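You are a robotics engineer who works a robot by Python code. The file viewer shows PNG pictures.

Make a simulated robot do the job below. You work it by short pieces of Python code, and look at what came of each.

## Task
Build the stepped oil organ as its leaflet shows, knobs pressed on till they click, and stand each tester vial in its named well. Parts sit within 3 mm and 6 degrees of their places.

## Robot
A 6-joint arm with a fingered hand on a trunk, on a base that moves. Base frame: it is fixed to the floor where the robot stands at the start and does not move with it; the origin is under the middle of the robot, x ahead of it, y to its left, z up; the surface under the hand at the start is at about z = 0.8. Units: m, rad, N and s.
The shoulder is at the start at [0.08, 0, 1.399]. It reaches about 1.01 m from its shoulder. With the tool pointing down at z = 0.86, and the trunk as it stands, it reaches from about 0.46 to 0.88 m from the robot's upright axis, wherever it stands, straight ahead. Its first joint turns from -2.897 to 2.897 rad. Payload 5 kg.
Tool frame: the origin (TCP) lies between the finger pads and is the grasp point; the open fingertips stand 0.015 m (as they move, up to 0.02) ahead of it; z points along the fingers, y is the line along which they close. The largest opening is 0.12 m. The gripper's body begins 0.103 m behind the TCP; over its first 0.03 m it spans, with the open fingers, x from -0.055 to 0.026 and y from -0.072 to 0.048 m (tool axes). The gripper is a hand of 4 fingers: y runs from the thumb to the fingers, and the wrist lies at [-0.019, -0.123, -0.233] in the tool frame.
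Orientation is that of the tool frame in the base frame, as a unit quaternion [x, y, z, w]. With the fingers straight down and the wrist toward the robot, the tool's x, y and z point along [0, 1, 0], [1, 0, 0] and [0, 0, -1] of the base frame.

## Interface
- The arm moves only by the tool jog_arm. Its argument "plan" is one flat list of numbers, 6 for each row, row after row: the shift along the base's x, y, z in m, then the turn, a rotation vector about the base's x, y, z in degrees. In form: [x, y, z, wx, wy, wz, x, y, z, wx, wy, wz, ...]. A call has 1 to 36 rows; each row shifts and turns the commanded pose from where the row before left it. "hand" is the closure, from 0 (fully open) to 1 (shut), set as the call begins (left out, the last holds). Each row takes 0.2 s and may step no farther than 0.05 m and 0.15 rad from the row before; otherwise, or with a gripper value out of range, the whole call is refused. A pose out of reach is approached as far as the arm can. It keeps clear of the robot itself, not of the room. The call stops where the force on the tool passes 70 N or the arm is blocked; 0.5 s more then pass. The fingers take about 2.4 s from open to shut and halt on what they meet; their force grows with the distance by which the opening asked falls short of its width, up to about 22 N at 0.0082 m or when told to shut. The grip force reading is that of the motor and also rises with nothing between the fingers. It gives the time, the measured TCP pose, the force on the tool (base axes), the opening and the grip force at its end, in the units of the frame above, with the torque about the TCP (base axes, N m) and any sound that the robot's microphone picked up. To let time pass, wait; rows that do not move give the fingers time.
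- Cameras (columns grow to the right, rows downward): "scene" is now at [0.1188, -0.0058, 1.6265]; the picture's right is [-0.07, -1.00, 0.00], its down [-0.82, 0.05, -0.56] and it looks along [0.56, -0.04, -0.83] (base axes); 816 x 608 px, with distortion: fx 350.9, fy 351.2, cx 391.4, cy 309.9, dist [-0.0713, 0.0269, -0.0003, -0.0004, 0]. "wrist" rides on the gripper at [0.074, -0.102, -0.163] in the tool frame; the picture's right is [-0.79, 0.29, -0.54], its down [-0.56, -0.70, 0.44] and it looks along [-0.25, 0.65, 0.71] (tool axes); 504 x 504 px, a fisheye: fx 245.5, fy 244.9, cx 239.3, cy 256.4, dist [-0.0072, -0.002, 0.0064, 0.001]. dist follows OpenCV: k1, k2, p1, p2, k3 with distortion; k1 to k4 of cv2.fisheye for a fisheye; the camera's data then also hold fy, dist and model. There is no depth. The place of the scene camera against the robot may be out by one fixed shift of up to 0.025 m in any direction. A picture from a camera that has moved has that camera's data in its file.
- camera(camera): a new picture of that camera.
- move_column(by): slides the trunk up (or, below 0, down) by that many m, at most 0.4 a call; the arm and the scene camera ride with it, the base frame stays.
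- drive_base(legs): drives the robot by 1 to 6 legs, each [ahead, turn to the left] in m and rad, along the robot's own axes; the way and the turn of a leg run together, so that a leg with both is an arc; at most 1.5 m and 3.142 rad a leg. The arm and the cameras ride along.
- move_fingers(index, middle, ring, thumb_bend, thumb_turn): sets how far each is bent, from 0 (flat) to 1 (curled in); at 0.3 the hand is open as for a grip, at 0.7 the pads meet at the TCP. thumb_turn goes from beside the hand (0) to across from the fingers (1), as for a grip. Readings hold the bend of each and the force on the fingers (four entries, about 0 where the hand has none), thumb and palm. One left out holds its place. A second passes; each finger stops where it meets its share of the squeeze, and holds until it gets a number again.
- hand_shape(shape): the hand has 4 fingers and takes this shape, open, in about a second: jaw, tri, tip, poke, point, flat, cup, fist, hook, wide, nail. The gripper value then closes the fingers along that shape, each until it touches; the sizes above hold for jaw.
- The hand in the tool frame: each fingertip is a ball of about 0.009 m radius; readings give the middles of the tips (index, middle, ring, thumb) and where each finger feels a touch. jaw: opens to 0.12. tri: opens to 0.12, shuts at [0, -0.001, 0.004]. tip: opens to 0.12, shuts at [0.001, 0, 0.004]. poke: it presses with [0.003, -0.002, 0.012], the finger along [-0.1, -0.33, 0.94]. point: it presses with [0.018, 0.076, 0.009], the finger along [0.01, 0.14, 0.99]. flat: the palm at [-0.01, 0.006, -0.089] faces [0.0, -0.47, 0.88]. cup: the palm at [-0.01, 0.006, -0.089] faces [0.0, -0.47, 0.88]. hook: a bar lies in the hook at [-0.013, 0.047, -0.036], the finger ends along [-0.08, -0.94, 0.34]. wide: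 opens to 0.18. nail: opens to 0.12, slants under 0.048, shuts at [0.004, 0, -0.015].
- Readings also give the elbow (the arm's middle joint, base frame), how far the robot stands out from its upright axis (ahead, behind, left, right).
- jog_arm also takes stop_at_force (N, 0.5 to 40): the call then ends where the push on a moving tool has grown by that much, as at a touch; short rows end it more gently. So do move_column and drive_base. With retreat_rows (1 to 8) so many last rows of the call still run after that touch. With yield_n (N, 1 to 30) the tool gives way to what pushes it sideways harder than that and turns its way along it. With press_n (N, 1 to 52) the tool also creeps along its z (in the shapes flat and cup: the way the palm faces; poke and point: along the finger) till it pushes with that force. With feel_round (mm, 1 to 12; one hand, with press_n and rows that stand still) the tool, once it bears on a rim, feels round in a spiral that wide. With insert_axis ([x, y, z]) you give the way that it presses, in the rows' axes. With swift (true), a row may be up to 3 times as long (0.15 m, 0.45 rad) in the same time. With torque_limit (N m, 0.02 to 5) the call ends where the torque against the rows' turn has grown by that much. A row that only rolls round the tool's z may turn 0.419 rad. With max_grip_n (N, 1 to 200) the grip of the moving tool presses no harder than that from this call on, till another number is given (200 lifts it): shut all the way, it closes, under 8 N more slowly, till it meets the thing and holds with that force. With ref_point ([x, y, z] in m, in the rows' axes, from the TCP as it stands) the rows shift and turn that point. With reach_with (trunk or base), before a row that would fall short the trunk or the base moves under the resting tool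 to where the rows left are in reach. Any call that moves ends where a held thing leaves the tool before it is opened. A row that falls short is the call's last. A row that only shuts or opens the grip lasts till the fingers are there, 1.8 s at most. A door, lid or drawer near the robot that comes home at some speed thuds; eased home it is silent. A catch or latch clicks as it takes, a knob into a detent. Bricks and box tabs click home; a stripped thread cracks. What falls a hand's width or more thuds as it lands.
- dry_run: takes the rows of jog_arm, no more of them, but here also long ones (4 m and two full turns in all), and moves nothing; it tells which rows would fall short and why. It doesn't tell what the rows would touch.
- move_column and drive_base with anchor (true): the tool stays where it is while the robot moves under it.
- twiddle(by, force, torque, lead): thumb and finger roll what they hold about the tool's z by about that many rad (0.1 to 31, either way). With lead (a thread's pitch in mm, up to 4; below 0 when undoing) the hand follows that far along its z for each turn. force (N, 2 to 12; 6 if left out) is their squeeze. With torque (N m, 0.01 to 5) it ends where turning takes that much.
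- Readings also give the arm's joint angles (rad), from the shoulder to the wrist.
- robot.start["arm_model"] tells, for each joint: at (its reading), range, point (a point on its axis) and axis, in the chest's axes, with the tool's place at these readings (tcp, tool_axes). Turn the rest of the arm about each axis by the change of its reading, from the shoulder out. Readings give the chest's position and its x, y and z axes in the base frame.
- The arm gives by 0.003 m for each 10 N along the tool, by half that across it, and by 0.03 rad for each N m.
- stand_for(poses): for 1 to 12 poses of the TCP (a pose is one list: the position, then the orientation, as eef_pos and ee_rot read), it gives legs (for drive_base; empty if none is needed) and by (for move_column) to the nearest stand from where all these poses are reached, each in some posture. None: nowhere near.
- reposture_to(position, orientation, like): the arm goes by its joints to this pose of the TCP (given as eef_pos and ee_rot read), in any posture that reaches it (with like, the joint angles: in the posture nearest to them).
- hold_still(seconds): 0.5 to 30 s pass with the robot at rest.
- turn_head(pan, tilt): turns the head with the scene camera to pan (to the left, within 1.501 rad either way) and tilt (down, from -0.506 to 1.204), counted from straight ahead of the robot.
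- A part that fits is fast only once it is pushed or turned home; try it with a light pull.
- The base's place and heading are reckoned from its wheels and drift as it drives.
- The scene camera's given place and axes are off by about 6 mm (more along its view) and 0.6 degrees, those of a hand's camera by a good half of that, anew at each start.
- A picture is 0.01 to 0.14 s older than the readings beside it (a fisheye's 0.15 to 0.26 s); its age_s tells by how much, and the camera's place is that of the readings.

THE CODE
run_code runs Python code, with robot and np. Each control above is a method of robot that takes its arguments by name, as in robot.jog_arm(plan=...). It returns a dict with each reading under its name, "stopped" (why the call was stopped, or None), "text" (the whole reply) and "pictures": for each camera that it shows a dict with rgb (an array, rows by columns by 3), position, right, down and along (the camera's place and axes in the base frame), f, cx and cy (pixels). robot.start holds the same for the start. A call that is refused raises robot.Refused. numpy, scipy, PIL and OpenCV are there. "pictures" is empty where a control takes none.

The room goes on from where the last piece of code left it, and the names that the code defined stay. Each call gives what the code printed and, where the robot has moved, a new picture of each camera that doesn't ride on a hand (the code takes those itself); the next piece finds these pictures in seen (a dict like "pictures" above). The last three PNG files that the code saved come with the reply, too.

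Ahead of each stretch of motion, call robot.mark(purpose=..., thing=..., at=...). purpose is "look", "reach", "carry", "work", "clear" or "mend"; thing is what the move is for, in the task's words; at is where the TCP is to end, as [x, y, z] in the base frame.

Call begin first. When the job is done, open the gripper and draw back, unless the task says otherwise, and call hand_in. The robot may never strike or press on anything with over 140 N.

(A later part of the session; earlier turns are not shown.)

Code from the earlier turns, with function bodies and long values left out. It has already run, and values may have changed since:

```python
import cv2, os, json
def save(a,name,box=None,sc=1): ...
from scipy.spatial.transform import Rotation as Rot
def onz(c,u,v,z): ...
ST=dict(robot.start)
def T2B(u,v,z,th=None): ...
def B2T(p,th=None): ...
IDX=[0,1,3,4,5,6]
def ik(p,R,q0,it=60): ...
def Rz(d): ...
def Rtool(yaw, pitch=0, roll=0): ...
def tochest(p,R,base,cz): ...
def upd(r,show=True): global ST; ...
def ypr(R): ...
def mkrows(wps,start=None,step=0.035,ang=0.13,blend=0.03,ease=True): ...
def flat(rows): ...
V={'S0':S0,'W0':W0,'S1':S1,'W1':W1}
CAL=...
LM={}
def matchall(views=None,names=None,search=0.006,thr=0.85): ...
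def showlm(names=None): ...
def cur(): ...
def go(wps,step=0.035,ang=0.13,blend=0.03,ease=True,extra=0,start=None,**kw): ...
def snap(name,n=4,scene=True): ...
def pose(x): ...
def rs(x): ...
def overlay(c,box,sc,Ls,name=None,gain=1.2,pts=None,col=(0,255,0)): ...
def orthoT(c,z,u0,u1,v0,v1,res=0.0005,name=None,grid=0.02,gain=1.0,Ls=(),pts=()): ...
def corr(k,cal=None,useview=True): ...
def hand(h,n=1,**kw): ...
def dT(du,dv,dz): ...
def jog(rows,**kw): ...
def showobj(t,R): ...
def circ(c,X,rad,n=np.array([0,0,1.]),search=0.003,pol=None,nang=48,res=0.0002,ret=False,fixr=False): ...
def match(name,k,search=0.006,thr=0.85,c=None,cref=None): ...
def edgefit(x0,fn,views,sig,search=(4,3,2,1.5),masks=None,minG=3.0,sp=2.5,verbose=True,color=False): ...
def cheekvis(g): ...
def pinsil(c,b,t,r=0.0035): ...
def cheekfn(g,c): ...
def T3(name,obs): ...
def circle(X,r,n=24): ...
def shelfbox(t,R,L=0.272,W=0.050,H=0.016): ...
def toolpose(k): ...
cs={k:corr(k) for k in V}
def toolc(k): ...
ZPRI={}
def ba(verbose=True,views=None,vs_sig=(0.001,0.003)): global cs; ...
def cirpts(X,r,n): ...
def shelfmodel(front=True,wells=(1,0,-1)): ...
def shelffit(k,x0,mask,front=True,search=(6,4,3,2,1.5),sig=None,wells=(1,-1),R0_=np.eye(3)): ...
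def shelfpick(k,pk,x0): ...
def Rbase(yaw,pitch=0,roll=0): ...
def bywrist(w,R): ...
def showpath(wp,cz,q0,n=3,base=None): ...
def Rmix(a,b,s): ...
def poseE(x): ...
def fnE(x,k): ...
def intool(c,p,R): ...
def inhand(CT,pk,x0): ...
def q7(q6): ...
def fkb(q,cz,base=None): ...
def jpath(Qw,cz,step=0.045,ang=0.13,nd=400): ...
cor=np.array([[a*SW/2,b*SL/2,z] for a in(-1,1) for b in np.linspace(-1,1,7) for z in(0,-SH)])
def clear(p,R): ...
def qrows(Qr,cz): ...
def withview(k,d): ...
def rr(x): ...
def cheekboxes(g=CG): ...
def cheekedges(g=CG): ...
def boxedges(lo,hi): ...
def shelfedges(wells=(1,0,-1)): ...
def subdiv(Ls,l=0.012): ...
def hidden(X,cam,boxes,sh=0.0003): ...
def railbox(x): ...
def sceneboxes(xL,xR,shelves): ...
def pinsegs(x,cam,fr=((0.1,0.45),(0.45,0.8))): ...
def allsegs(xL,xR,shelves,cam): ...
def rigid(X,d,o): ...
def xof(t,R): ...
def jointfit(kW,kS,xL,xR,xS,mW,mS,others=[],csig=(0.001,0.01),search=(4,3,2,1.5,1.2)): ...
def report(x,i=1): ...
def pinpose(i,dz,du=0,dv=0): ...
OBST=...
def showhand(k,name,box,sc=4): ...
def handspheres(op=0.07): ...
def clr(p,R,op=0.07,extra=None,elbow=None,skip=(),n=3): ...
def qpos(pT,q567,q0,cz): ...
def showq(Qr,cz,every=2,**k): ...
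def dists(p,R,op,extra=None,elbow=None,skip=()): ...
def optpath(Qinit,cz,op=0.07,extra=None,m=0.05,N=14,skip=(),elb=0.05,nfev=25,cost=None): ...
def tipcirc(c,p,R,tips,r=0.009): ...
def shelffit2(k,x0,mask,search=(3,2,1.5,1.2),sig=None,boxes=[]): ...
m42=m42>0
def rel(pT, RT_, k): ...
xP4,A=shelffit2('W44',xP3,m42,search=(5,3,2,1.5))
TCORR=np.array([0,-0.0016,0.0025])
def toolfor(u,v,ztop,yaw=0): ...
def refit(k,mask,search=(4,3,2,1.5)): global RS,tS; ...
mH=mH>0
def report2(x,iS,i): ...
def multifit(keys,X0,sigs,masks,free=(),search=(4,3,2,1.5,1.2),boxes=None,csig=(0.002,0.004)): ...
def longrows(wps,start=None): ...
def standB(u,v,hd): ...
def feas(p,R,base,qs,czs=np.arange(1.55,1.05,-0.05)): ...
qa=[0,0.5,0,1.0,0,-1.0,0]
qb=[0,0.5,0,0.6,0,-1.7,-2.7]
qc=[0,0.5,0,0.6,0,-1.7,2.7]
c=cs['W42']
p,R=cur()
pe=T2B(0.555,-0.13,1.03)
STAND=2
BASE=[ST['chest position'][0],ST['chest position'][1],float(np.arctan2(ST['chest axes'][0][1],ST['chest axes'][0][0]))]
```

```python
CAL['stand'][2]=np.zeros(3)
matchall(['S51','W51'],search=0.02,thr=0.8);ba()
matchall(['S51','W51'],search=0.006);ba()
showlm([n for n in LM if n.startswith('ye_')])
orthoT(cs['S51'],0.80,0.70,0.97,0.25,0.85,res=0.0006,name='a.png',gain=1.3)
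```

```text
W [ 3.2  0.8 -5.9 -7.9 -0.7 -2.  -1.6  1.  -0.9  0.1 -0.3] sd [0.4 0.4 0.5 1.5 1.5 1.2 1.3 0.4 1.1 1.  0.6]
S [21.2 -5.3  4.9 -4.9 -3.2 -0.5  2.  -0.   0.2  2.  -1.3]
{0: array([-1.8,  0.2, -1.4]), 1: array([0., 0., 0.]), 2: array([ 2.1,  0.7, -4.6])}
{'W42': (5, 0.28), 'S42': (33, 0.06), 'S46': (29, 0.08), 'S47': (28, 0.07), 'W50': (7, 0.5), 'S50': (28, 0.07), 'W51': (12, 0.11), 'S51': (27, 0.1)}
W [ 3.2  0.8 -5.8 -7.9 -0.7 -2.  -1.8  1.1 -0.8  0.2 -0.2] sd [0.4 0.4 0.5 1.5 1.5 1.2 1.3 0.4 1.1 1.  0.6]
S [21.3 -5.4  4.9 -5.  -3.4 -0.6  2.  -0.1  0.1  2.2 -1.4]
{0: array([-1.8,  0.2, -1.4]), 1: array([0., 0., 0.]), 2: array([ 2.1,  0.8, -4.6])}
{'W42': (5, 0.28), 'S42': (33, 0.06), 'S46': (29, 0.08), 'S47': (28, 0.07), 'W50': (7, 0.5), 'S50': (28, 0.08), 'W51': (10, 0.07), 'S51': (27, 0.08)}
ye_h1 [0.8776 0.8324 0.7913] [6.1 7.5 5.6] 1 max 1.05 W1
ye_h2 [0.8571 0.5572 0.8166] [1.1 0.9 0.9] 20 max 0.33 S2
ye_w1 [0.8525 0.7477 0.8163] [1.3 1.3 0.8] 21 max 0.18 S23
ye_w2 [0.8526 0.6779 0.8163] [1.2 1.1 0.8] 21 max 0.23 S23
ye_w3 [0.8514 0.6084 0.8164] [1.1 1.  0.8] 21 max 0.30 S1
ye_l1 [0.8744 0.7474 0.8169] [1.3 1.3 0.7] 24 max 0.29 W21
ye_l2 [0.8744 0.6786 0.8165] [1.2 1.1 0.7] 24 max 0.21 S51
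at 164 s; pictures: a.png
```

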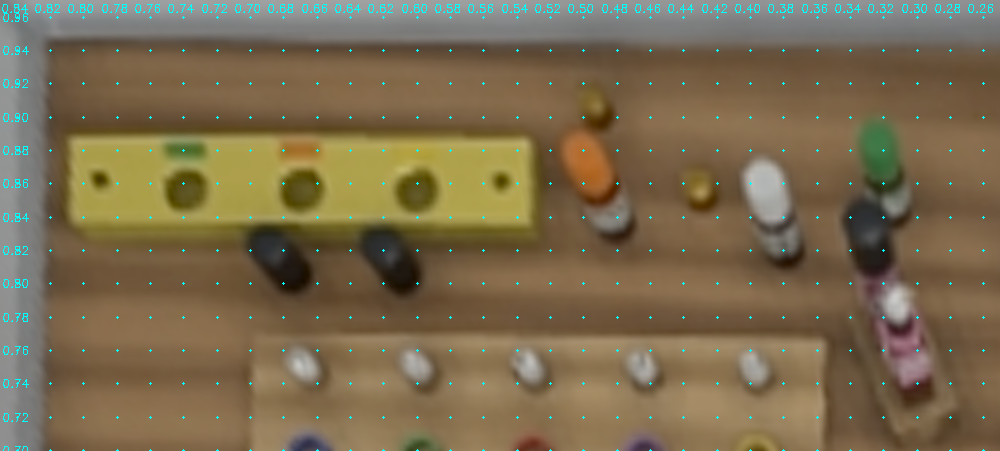

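```python
def toR(p,R=None):
    s=CAL['stand'][STAND];Rs=Rz(np.degrees(s[2]));p2=Rs.T@(np.array(p)-[s[0],s[1],0])
    return p2 if R is None else (p2,Rs.T@R)
CZ=ST['chest position'][2]
q0=np.array(ST['joint angles']);print('fk offset',B2T(fkb(q0,CZ)[0]-np.array(ST['eef_pos'])))
OBST['lwall']=([-1,0.83,0],[1.5,2,3]);OBST['vleft']=([0.81,0.30,0],[0.865,0.505,0.865]);OBST['bblue']=([0.785,0.205,0],[0.815,0.235,0.875])
OBST['org1']=([0.53,-0.335,0],[0.61,-0.05,0.884])
Ry_=Rtool(0.4,-1.5,5)
for cz in(1.18,1.21,1.24,1.27):
    for z in (0.8155,0.87):
        q,e=ik(*tochest(*toR(T2B(0.857,0.704,z),Ry_),BASE,cz),[-0.6,0.5,0,1.0,0,-1.0,0]);p,R,pts=fkb(q,cz);print(cz,z,q[IDX].round(2),round(e,4),B2T(pts[3]).round(2),clr(p,R,0.06,elbow=pts[3]))
for a in [(0.76,0.60,0.93),(0.78,0.62,0.95),(0.76,0.58,0.92)]:
  for cz in(CZ,1.22):
    q,e=ik(*tochest(*toR(T2B(*a),Rtool(10,-3,5)),BASE,cz),[-0.6,0.5,0,1.0,0,-1.0,0]);p,R,pts=fkb(q,cz);print(a,cz,q[IDX].round(2),round(e,4),B2T(pts[3]).round(2),clr(p,R,0.06,elbow=pts[3]))
```

```text
fk offset [ 0.0005  0.0008 -0.0005]
1.18 0.8155 [-0.61  1.04  0.75 -0.37 -1.22  0.74] 0.0 [0.46 0.45 1.01] low -0.009(0) table 0.001(1) wall 0.023(6)
1.18 0.87 [-0.61  1.08  0.83 -0.36 -1.33  0.69] 0.0 [0.47 0.45 1.02] wall 0.023(6) low 0.031(1) lwall 0.045(13)
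1.21 0.8155 [-0.61  1.03  0.68 -0.38 -1.15  0.77] 0.0 [0.46 0.45 1.03] low -0.009(0) table 0.001(1) wall 0.023(6)
1.21 0.87 [-0.61  1.05  0.79 -0.36 -1.27  0.72] 0.0 [0.46 0.45 1.04] wall 0.023(6) low 0.031(1) lwall 0.045(13)
1.24 0.8155 [-0.61  1.03  0.58 -0.4  -1.06  0.81] 0.0 [0.46 0.45 1.07] low -0.009(0) table 0.001(1) wall 0.023(6)
1.24 0.87 [-0.61  1.04  0.74 -0.37 -1.2   0.74] 0.0 [0.46 0.45 1.07] wall 0.023(6) low 0.031(1) lwall 0.045(13)
1.27 0.8155 [-0.61  1.06  0.43 -0.43 -0.95  0.87] 0.0 [0.46 0.45 1.11] low -0.009(0) table 0.001(1) wall 0.023(6)
1.27 0.87 [-0.61  1.03  0.67 -0.38 -1.13  0.77] 0.0 [0.46 0.45 1.09] wall 0.023(6) low 0.031(1) lwall 0.045(13)
(0.76, 0.6, 0.93) 1.5511 [-0.54  0.48  1.05 -0.29 -0.87  0.59] 0.0 [0.36 0.34 1.21] vleft 0.085(2) low 0.091(3) wall 0.114(6)
(0.76, 0.6, 0.93) 1.22 [-0.54  0.71  1.66 -0.22 -1.69  0.37] 0.0 [0.42 0.38 0.94] low 0.078(21) vleft 0.085(2) table 0.099(21)
(0.78, 0.62, 0.95) 1.5511 [-0.55  0.56  0.97 -0.29 -0.88  0.6 ] 0.0 [0.38 0.36 1.23] wall 0.094(6) low 0.111(3) vleft 0.113(2)
(0.78, 0.62, 0.95) 1.22 [-0.55  0.8   1.55 -0.23 -1.67  0.38] 0.0 [0.43 0.4  0.96] low 0.091(21) wall 0.094(6) vleft 0.113(2)
(0.76, 0.58, 0.92) 1.5511 [-0.51  0.45  1.07 -0.27 -0.86  0.56] 0.0 [0.35 0.33 1.2 ] vleft 0.064(2) low 0.081(3) table 0.106(3)
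(0.76, 0.58, 0.92) 1.22 [-0.51  0.67  1.7  -0.2  -1.69  0.35] 0.0 [0.41 0.37 0.93] vleft 0.064(2) low 0.073(21) table 0.092(21)
at 164 s; pictures: none, as the robot has not moved
```

```python
def chk(wps,cz=None,op=0.06,extra=None,n=4,skip=(),**k):
    cz=cz or ST['chest position'][2];rows=mkrows(wps,**k);p,R=cur();q=np.array(ST['joint angles']);worst={}
    for i,r in enumerate(rows):
        p=p+r[:3];R=Rot.from_rotvec(r[3:],degrees=True).as_matrix()@R
        q,e=ik(*tochest(p,R,BASE,cz),q);el=fkb(q,cz)[2][3]
        s=CAL['stand'][STAND];Rs=Rz(np.degrees(s[2]));o=np.array([s[0],s[1],0])
        d=dists(Rs@p+o,Rs@R,op,extra,Rs@el+o,skip)
        for nm,dd in zip([k_ for k_ in OBST if k_ not in skip],d):
            if nm not in worst or dd<worst[nm][0]: worst[nm]=(dd,i)
    print('rows',len(rows),'q_end',q[IDX].round(2),'e',round(e,4),' '.join('%s %.3f@%d'%(a,b[0],b[1]) for a,b in sorted(worst.items(),key=lambda a:a[1][0])[:n]))
    r=robot.dry_run(plan=flat(rows));ok='every row is in reach' in r['text']
    if not ok: print(r['text'])
    return ok
wp=[toR(T2B(0.62,0.30,1.01),Rtool(0,0,5)),toR(T2B(0.78,0.62,0.945),Rtool(4,-2,5))]
if chk(wp,step=0.048,blend=0.1):
    go(wp,step=0.048,blend=0.1,hand=0.485)
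    snap('52')
    upd(robot.move_column(by=-0.30,anchor=True))
    CZ=ST['chest position'][2]
    wp=[toR(T2B(0.835,0.69,0.89),Ry_),toR(T2B(0.853,0.704,0.862),Ry_)]
    if chk(wp,step=0.025): go(wp,step=0.025)
snap('53');save(V['W53']['rgb'],'w.png',sc=2)
```

```text
rows 15 q_end [-0.57  0.59  0.91 -0.37 -0.91  0.75] e 0.0 pinkb 0.057@8 vleft 0.086@12 wall 0.092@14 wshelf 0.095@5
t 167.1 stop None | T [0.7727 0.6224 0.9432] ypr [ 4.2 -1.8  4.7] F [0.2, 1.6, 0.3] Tq [-0.02, -0.04, -0.03] w 0.0617 g 0.0 cz 1.5521 q [-0.572, 0.581, 0.0, 0.918, -0.377, -0.911, 0.756]
    {"joints allow a turn about the tool's z of": [0.524, -1.222]}
   now [0.7734 0.6223 0.9435] [ 4.16 -1.85  4.86] err mm [-1.8 -0.2 -1.5] rows 15
t 172.1 stop None | T [0.7744 0.622  0.9445] ypr [ 4.2 -1.8  5. ] F [0.0, -0.8, -0.3] Tq [0.01, 0.03, -0.02] w 0.0617 g 0.0 cz 1.2522 q [-0.569, 0.756, 0.0, 1.515, -0.291, -1.641, 0.496]
rows 7 q_end [-0.61  1.02  0.72 -0.38 -1.17  0.76] e 0.0 wall 0.022@6 low 0.023@6 lwall 0.047@6 table 0.048@6
t 174.0 stop None | T [0.8481 0.7051 0.861 ] ypr [ 0.6 -1.6  4.8] F [-0.2, -0.2, 0.3] Tq [-0.01, 0.02, -0.01] w 0.0617 g 0.1 cz 1.2522 q [-0.613, 1.009, 0.0, 0.737, -0.38, -1.182, 0.759]
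    {"joints allow a turn about the tool's z of": [0.175, -1.047]}
   now [0.847  0.7055 0.8608] [ 0.66 -1.49  4.75] err mm [-0.8 -1.3 -1.2] rows 7
at 174 s; pictures: scene, w.png
```

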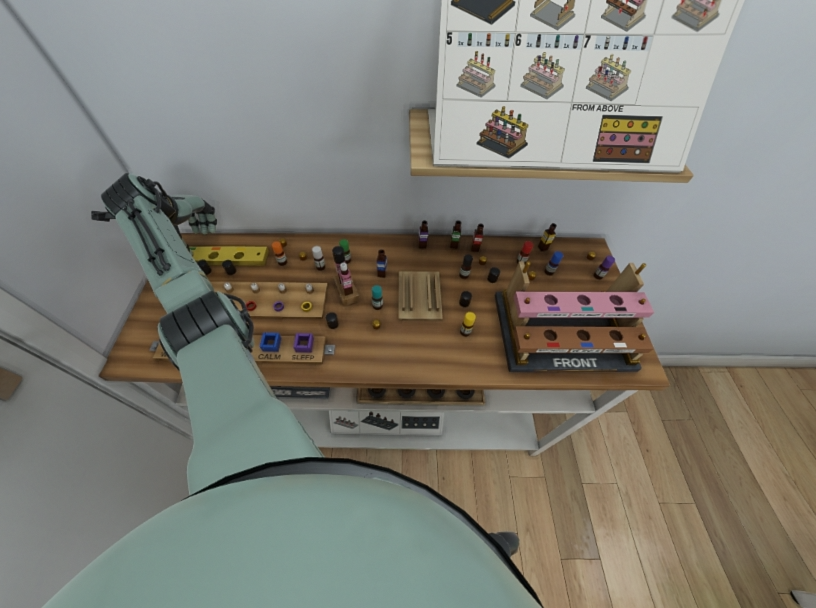

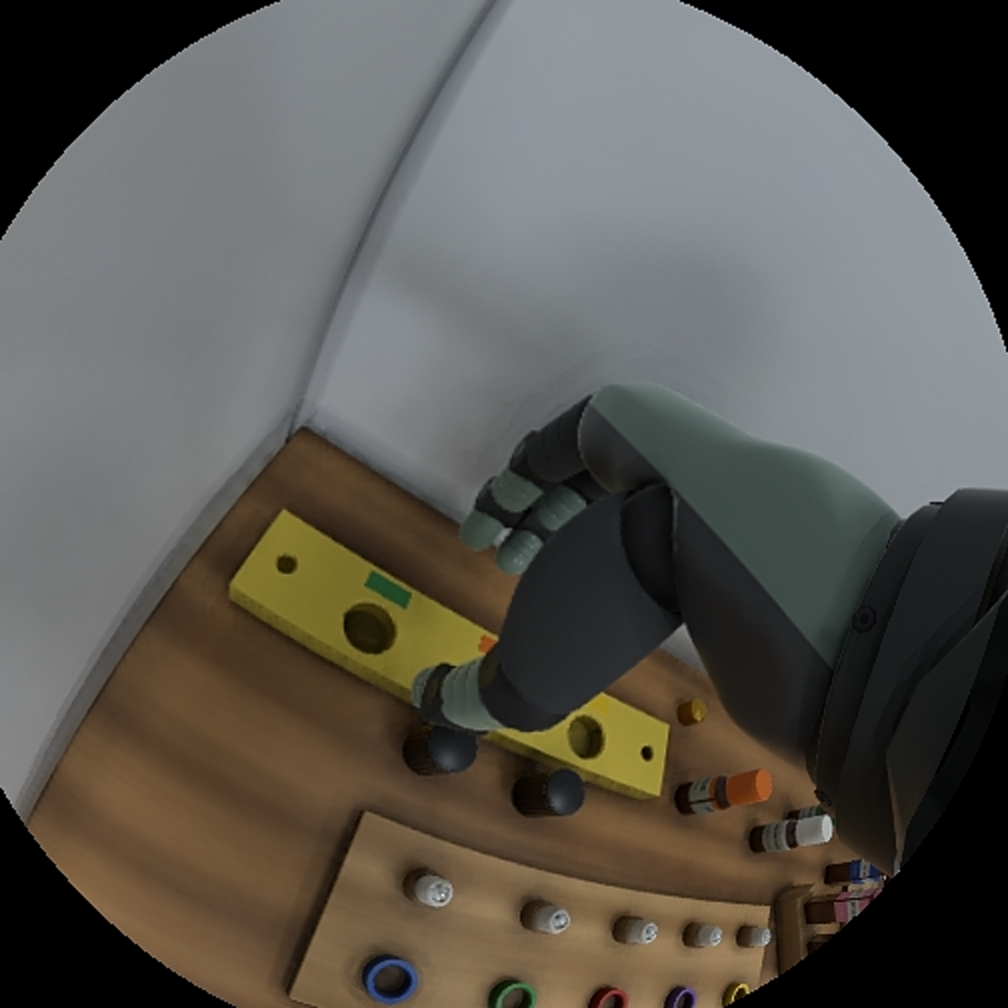

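```python
LM.pop('ye_h1',None)
matchall(['S52','W52','S53','W53']);ba()
xY=np.r_[0.8578,0.6777,0.8165,0,0,np.radians(180-0.4)]
mH2=np.zeros((504,504),np.uint8);cv2.fillPoly(mH2,[np.array([(227,266),(250,222),(288,198),(310,186),(504,200),(504,450),(405,410),(340,315),(272,368),(236,368),(203,356),(204,332),(243,324),(250,292)])],1);mH2=mH2>0
mcap=mH2.copy();mcap[360:412,198:296]=True
xY2,A=shelffit2('W53',xY,mcap,sig=[0.004,0.004,0.004,0.005,0.005,0.03])
print(Rot.from_rotvec(xY2[3:]).as_euler('xyz',degrees=True))
overlay(cs['W53'],(100,200,400,440),3,A,'a.png',gain=1.4)
orthoT(cs['W53'],0.7985,0.74,0.97,0.55,0.85,res=0.0003,name='b.png',gain=1.8)
orthoT(cs['W52'],0.7985,0.74,0.97,0.55,0.85,res=0.0003,name='c.png',gain=1.8)
```

```text
W [ 3.3  0.8 -5.9 -7.3 -1.1 -2.9 -2.2  0.9 -0.4 -0.  -0. ] sd [0.4 0.4 0.5 1.4 1.5 1.1 1.2 0.3 1.1 0.9 0.6]
S [21.9 -5.6  5.4 -4.7 -3.3 -1.4  1.1 -0.1  1.1  1.4 -1.7]
{0: array([-1.7,  0.1, -1.7]), 1: array([0., 0., 0.]), 2: array([ 2.5,  1.3, -8.2])}
{'W50': (7, 0.51), 'S50': (28, 0.07), 'W51': (10, 0.09), 'S51': (27, 0.08), 'W52': (1, 0.06), 'S52': (26, 0.08), 'W53': (2, 0.04), 'S53': (22, 0.08)}
edgefit n 169 med 0.21 inl 0.87
W53 shelf [0.8604 0.6754 0.8096] change mm [ 2.6 -2.3 -6.9] deg [ 0.69 -0.05  0.2 ]
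[ -0.6925   0.0416 179.7986]
at 174 s; pictures: a.png, b.png, c.png
```

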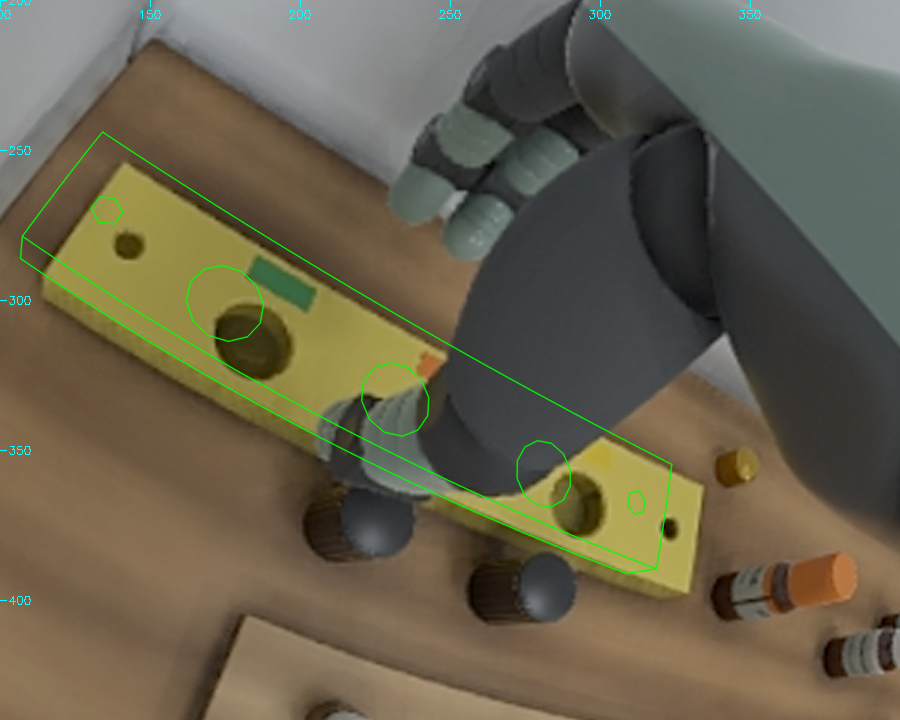

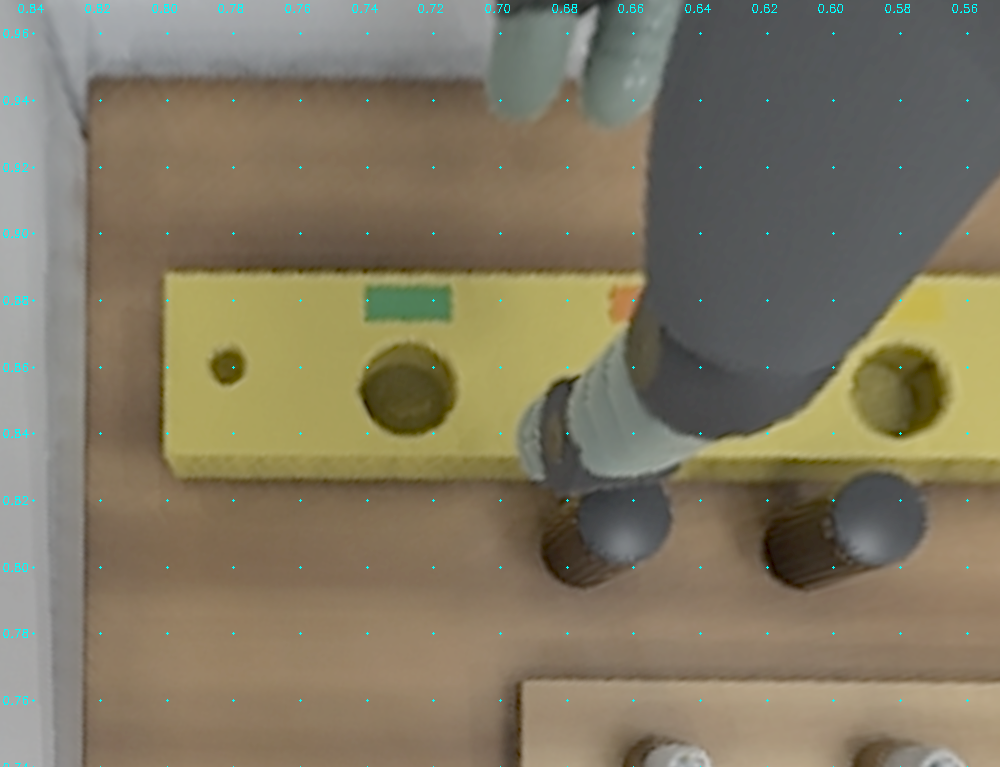

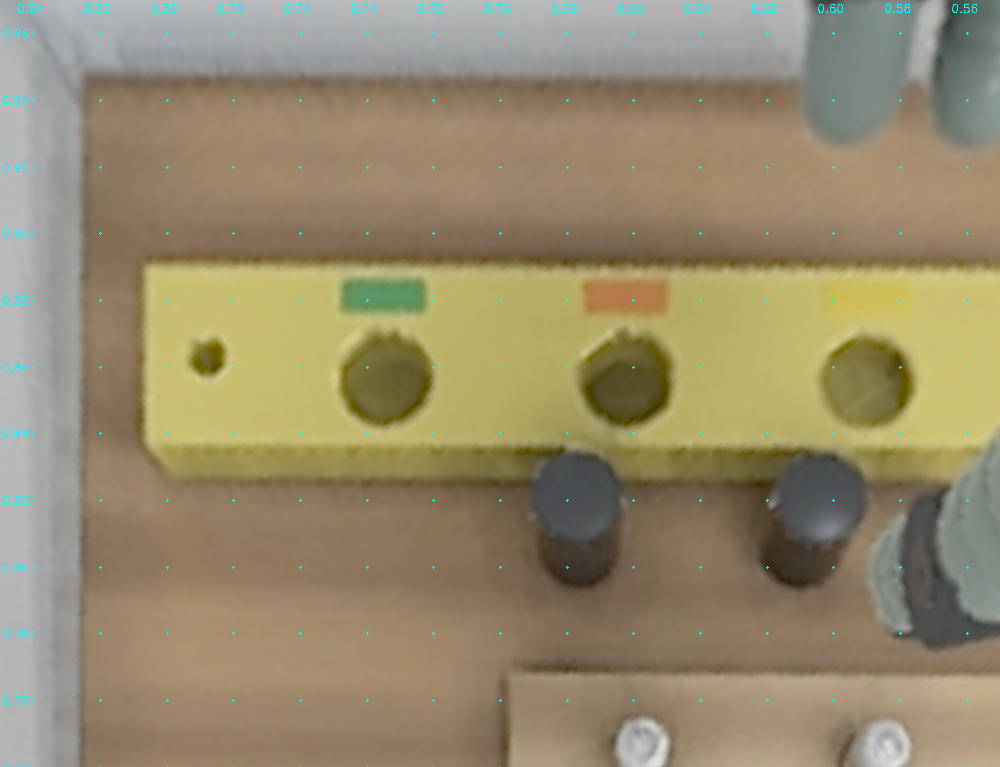

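```python
xY=np.r_[0.851,0.661,0.8165,0,0,np.radians(180-0.2)]
xY2,A=shelffit2('W53',xY,mcap,sig=[0.004,0.004,0.004,0.005,0.005,0.03],search=(4,3,2,1.5))
print(Rot.from_rotvec(xY2[3:]).as_euler('xyz',degrees=True))
overlay(cs['W53'],(100,200,400,440),3,A+0,'a.png',gain=1.4)
xY3,A=shelffit2('W52',xY,mH2,sig=[0.004,0.004,0.004,0.005,0.005,0.03],search=(4,3,2,1.5))
def toolt(k):
    p,R=toolc(k);return p-R@TCORR,R
def rel(pT,RT_,k):
    p,R=toolt(k);p0,R0c=cur();D=RT_@R.T;s=CAL['stand'][STAND];Rs=Rz(np.degrees(s[2]))
    return p0+Rs.T@(pT-p),Rs.T@D@Rs@R0c
print(B2T(toolt('W53')[0]))
```

```text
edgefit n 304 med 0.13 inl 0.89
W53 shelf [0.8514 0.6615 0.8163] change mm [ 0.4  0.5 -0.2] deg [ 0.11 -0.67  0.01]
[ -0.1148   0.6707 179.811 ]
edgefit n 282 med 0.13 inl 0.93
W52 shelf [0.8513 0.6624 0.8169] change mm [0.3 1.4 0.4] deg [ 0.11 -0.95 -0.05]
[0.8583 0.7003 0.8637]
at 174 s; pictures: a.png
```

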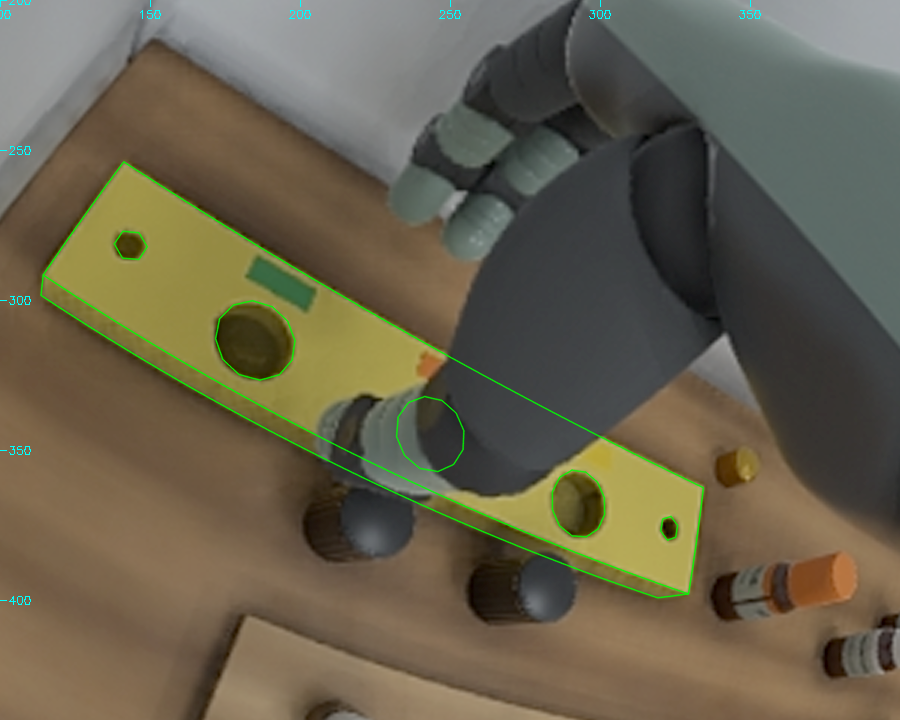

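```python
Ry_=Rtool(-0.2,-1.3,5)
wp=[rel(T2B(0.852,0.650,0.860),Ry_,'W53'),rel(T2B(0.852,0.6455,0.845),Ry_,'W53')]
if chk(wp,step=0.02,blend=0.006): go(wp,step=0.02,blend=0.006)
snap('54',scene=False);cs['W54']=corr('W54')
xY4,A=shelffit2('W54',xY2,mH2,sig=[0.004,0.004,0.004,0.005,0.005,0.03],search=(5,3,2,1.5))
t,R_=pose(xY4);p,R=toolt('W54');print('tips in shelf frame',((np.array(ST['fingertips'])@R.T+p-t)@R_*1000).round(1))
overlay(cs['W54'],(100,200,400,440),3,A+0,'a.png',gain=1.6)
```

```text
rows 5 q_end [-0.56  0.85  1.   -0.33 -1.27  0.67] e 0.0 low 0.003@4 wall 0.021@0 table 0.028@4 lwall 0.058@0
t 175.5 stop None | T [0.8408 0.6525 0.8443] ypr [ 0.1 -1.3  4.9] F [-0.9, 0.2, -0.1] Tq [0.0, 0.0, -0.05] w 0.0617 g 0.1 cz 1.2523 q [-0.559, 0.853, 0.0, 1.002, -0.337, -1.272, 0.674]
    {"joints allow a turn about the tool's z of": [0.524, -1.396]}
   now [0.8413 0.6523 0.8429] [ 0.04 -1.23  4.91] err mm [0.1 1.7 0.7] rows 5
edgefit n 387 med 0.13 inl 0.88
W54 shelf [0.8517 0.662  0.8161] change mm [ 0.3  0.5 -0.2] deg [-0.1  -0.06  0.09]
tips in shelf frame [[-38.6   7.3  25. ]
 [-39.4  29.4  24.2]
 [-39.2  52.   26.4]
 [ 41.6  14.4  24.6]]
at 175 s; pictures: scene, a.png
```

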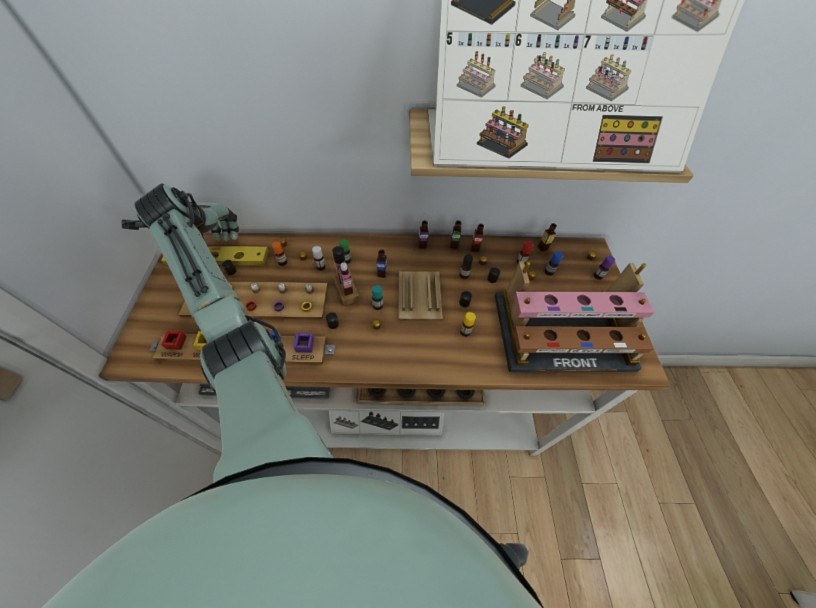

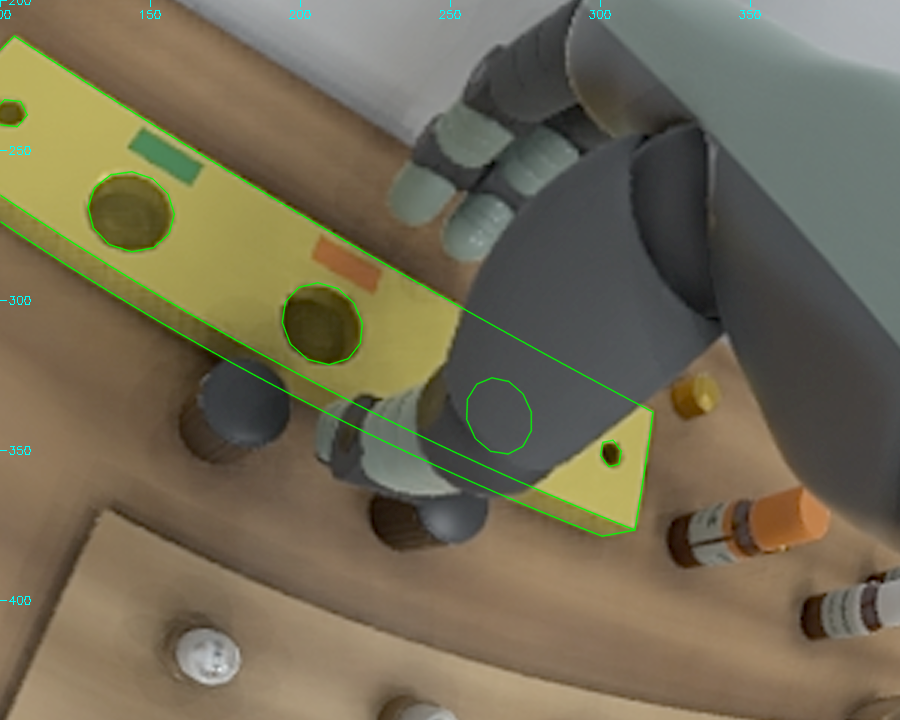

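```python
jog([[0.001,-0.0005,-0.005]]+[[0,0,-0.005]]*4+[[0,0,-0.003]]+[[0,0,-0.0013]]*6+[[0,0,0.0012]],stop_at_force=2.5,retreat_rows=1)
snap('55',scene=False);cs['W55']=corr('W55')
xY5,A=shelffit2('W55',xY4,mH2,sig=[0.004,0.004,0.004,0.005,0.005,0.03],search=(5,3,2,1.5))
t,R_=pose(xY5);p,R=toolt('W55');tz=((np.array(ST['fingertips'])@R.T+p-t)@R_*1000);print('tips in shelf frame',tz.round(1))
if tz[:,2].max()<-4:
    hand(1.0,n=7,max_grip_n=16)
    snap('56',scene=False);cs['W56']=corr('W56')
    xY6,A=shelffit2('W56',xY5,mH,sig=[0.004,0.004,0.004,0.01,0.01,0.03],search=(5,3,2,1.5))
    t,R_=pose(xY6);p,R=toolc('W56');tS=R.T@(t-p);RS=R.T@R_;print(tS)
    overlay(cs['W56'],(60,160,360,400),3,A+0,'a.png',gain=1.6)
```

```text
t 178.1 stop None | T [0.842  0.6518 0.8168] ypr [ 0.1 -1.3  4.9] F [0.6, 0.1, 0.5] Tq [0.01, 0.02, 0.0] w 0.0617 g 0.1 cz 1.2522 q [-0.557, 0.845, 0.0, 0.939, -0.344, -1.204, 0.696]
    {"joints allow a turn about the tool's z of": [0.524, -1.222], 'a touch in row 8; it went on from row 13': ''}
   now [0.8415 0.6511 0.8164] [ 0.1  -1.17  4.85] moved [  0.2  -1.2 -26.4] F_T [0.6 0.2 0.5] ff [0.1, 0.0, 0.0, 0.1, 0.0, 0.0]
edgefit n 425 med 0.13 inl 0.85
W55 shelf [0.8501 0.6613 0.8173] change mm [-1.7 -0.7  1.2] deg [-0.02  0.17  0.06]
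tips in shelf frame [[-40.1   7.8  -2.6]
 [-40.8  29.9  -3.5]
 [-40.6  52.5  -1.2]
 [ 40.2  14.9  -3.2]]
at 178 s; pictures: scene
```

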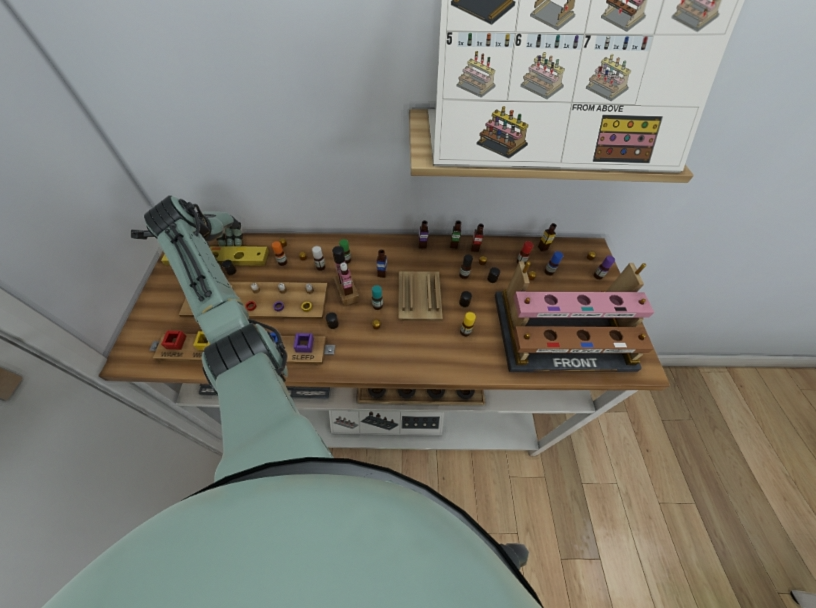

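```python
hand(1.0,n=7,max_grip_n=16)
snap('56',scene=False)
for n in LM:
    if n.startswith('ye_'): LM[n]['auto']=False
for n in ZPRI: ZPRI[n]=(0.818,0.0004)
ba()
for k,x0,m in(('W44',xP4,m42),('W56',xY5,mH)):
    x0=x0.copy();x0[2]=0.818
    x_,A=shelffit2(k,x0,m,sig=[0.004,0.004,0.004,0.01,0.01,0.03],search=(5,3,2,1.5))
    t,R_=pose(x_);p,R=toolc(k);st=V[k]['st'];print(k,'in tool',(R.T@(t-p)*1000).round(1),'tool z',p[2].round(4),st['eef_pos'][2],'touch',st.get('touch'))
tS=R.T@(t-p);RS=R.T@R_;xY6=x_
overlay(cs['W56'],(60,160,360,400),3,A+0,'a.png',gain=1.6)
p,R=toolc('W42');overlay(cs['W42'],(190,220,300,385),6,tipcirc(cs['W42'],p,R,V['W42']['st']['fingertips']),'b.png',gain=1.6)
```

```text
t 180.5 stop None | T [0.8424 0.652  0.8168] ypr [ 0.1 -1.3  4.9] F [-1.3, -0.3, 0.2] Tq [0.04, -0.04, 0.03] w 0.0443 g 16.4 cz 1.2522 q [-0.555, 0.845, 0.0, 0.939, -0.344, -1.203, 0.696]
    {'mean force': [-0.04, -0.11, 0.0], 'touch': [[0.0083, 0.0243, 0.0048], [-0.014, 0.0229, 0.0039], [-0.0351, 0.0227, 0.0], [0.0005, -0.0265, 0.0035]], "joints allow a turn about the tool's z of": [0.524, -1.222]}
   now [0.8419 0.6512 0.8164] [ 0.13 -1.2   4.91] ff [8.7, 4.6, 2.1, 0.0, 15.7, 0.0] tips [[0.0076, 0.0302, 0.0051], [-0.0142, 0.03, 0.0047], [-0.035, 0.0296, 0.0003], [0.0003, -0.0327, 0.0027]] bend [0.56, 0.56, 0.56, 0.55, 1.0]
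W [ 3.8  0.1 -7.  -7.  -1.1 -3.2 -2.3  0.9 -0.6 -0.  -0.1] sd [0.4 0.4 0.5 1.4 1.5 1.1 1.2 0.3 1.1 0.9 0.6]
S [21.6 -6.1  4.2 -4.6 -3.4 -1.7  1.2 -0.1  1.   1.5 -1.7]
{0: array([-1.7,  0.1, -1.7]), 1: array([0., 0., 0.]), 2: array([ 2.4,  1.2, -8.1])}
{'W50': (7, 0.51), 'S50': (28, 0.07), 'W51': (10, 0.09), 'S51': (27, 0.08), 'W52': (1, 0.06), 'S52': (26, 0.08), 'W53': (2, 0.04), 'S53': (22, 0.08)}
edgefit n 406 med 0.25 inl 0.81
W44 shelf [0.5674 0.159  0.8175] change mm [ 0.1  0.  -0.5] deg [0.02 0.   0.07]
W44 in tool [-4.2 -0.5 -1.5] tool z 0.8164 0.8161 touch [[0.0086, 0.0226, 0.0034], [-0.0152, 0.0232, 0.004], [-0.0352, 0.0233, 0.0], [0.0012, -0.0267, 0.0032]]
edgefit n 415 med 0.13 inl 0.85
W56 shelf [0.8493 0.662  0.8181] change mm [-0.8  0.7  0.1] deg [-0.11 -0.03 -1.25]
W56 in tool [16.  -0.1 -0.3] tool z 0.8164 0.8168 touch [[0.0083, 0.0243, 0.0048], [-0.014, 0.0229, 0.0039], [-0.0351, 0.0227, 0.0], [0.0005, -0.0265, 0.0035]]
at 181 s; pictures: scene, a.png, b.png
```

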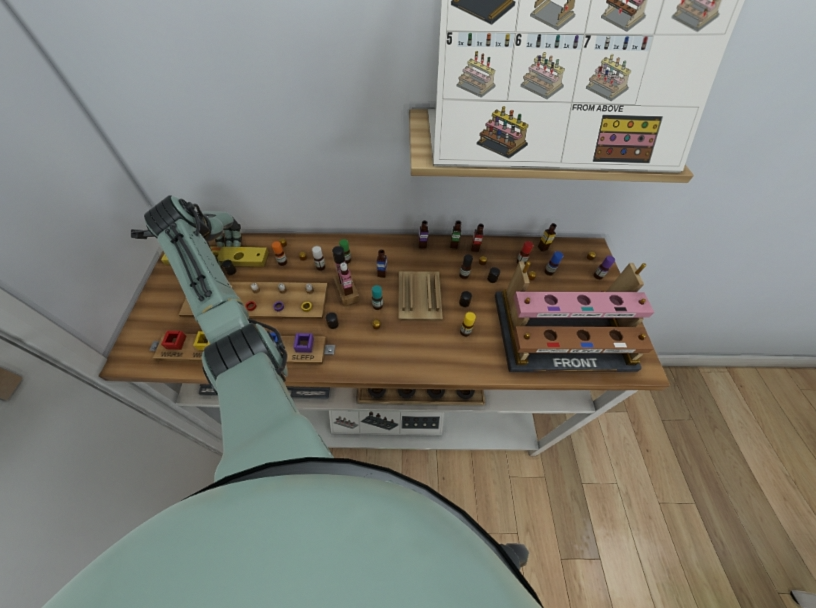

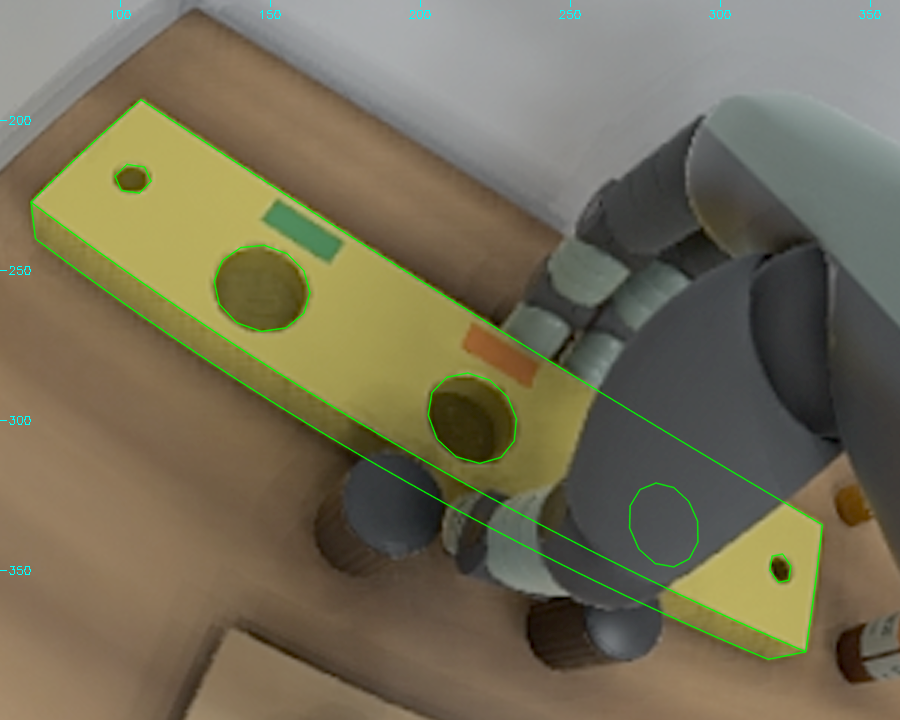

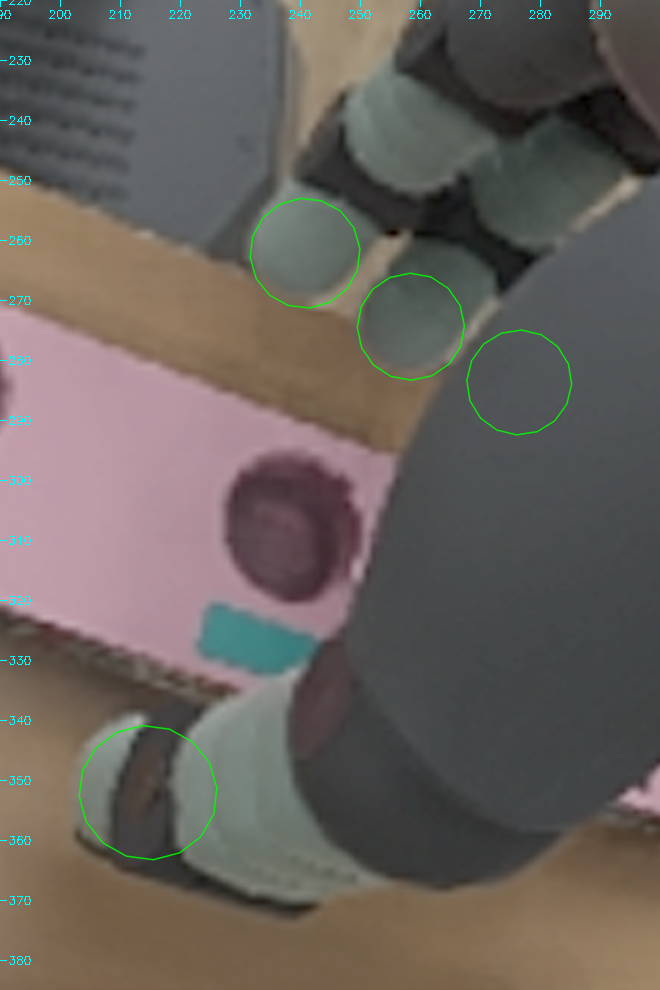

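```python
TCORR=np.array([-0.0007,-0.0014,0.0])
shpts=(tS+TCORR)+cor@RS.T
SET=(0.556,0.142,0.818,13-0.0)   # shelf yaw: 180 (as it lies) - 167
pS,RSet=toolfor(*SET);print(B2T(pS),ypr(RSet))
robot.mark(purpose='carry',thing='yellow shelf',at=[round(float(a),3) for a in toR(pS)])
p,R=cur()
wp=[(p+dT(0.001,0,0.05),R),(p+dT(-0.02,-0.005,0.085),R),(p+dT(-0.07,-0.04,0.11),R)]
if chk(wp,op=0.05,extra=shpts,step=0.018,blend=0.015,skip=('low','table')):
    go(wp,step=0.018,blend=0.015)
    snap('57',scene=False);cs['W57']=corr('W57');x_,A=refit('W57',mH,search=(8,5,3,2,1.5));overlay(cs['W57'],(60,160,360,400),3,A+0,'a.png',gain=1.6)
```

```text
[0.5509 0.1564 0.8164] [-166.0946   -0.6072    5.0394]
rows 10 q_end [-0.57  0.73  1.51 -0.33 -1.64  0.56] e 0.0 vleft 0.018@3 wall 0.029@1 lwall 0.032@0 pinkb 0.146@9
t 183.0 stop None | T [0.7713 0.6123 0.9257] ypr [ 0.1 -1.3  4.9] F [0.3, 0.1, -1.2] Tq [-0.03, 0.03, 0.03] w 0.043 g 16.4 cz 1.2523 q [-0.574, 0.726, 0.0, 1.515, -0.332, -1.641, 0.559]
    {'touch': [[0.0074, 0.0237, 0.0054], [-0.0137, 0.0242, 0.0054], [-0.0353, 0.0237, -0.0001], [0.0002, -0.0269, 0.0043]], "joints allow a turn about the tool's z of": [1.396, -2.269]}
   now [0.7717 0.6107 0.9253] [ 0.13 -1.27  4.75] err mm [-0.2 -0.5 -1.1] rows 10
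edgefit n 418 med 0.24 inl 0.84
W57 shelf [0.7785 0.6214 0.9262] change mm [-0.2 -0.6 -0.7] deg [-0.9   0.48  0.72]
in hand [15.4 -0.3  0.3] shift [-0.6 -0.2  0.7] turn [ 0.54 -0.88 -0.7 ]
at 183 s; pictures: scene, a.png
```

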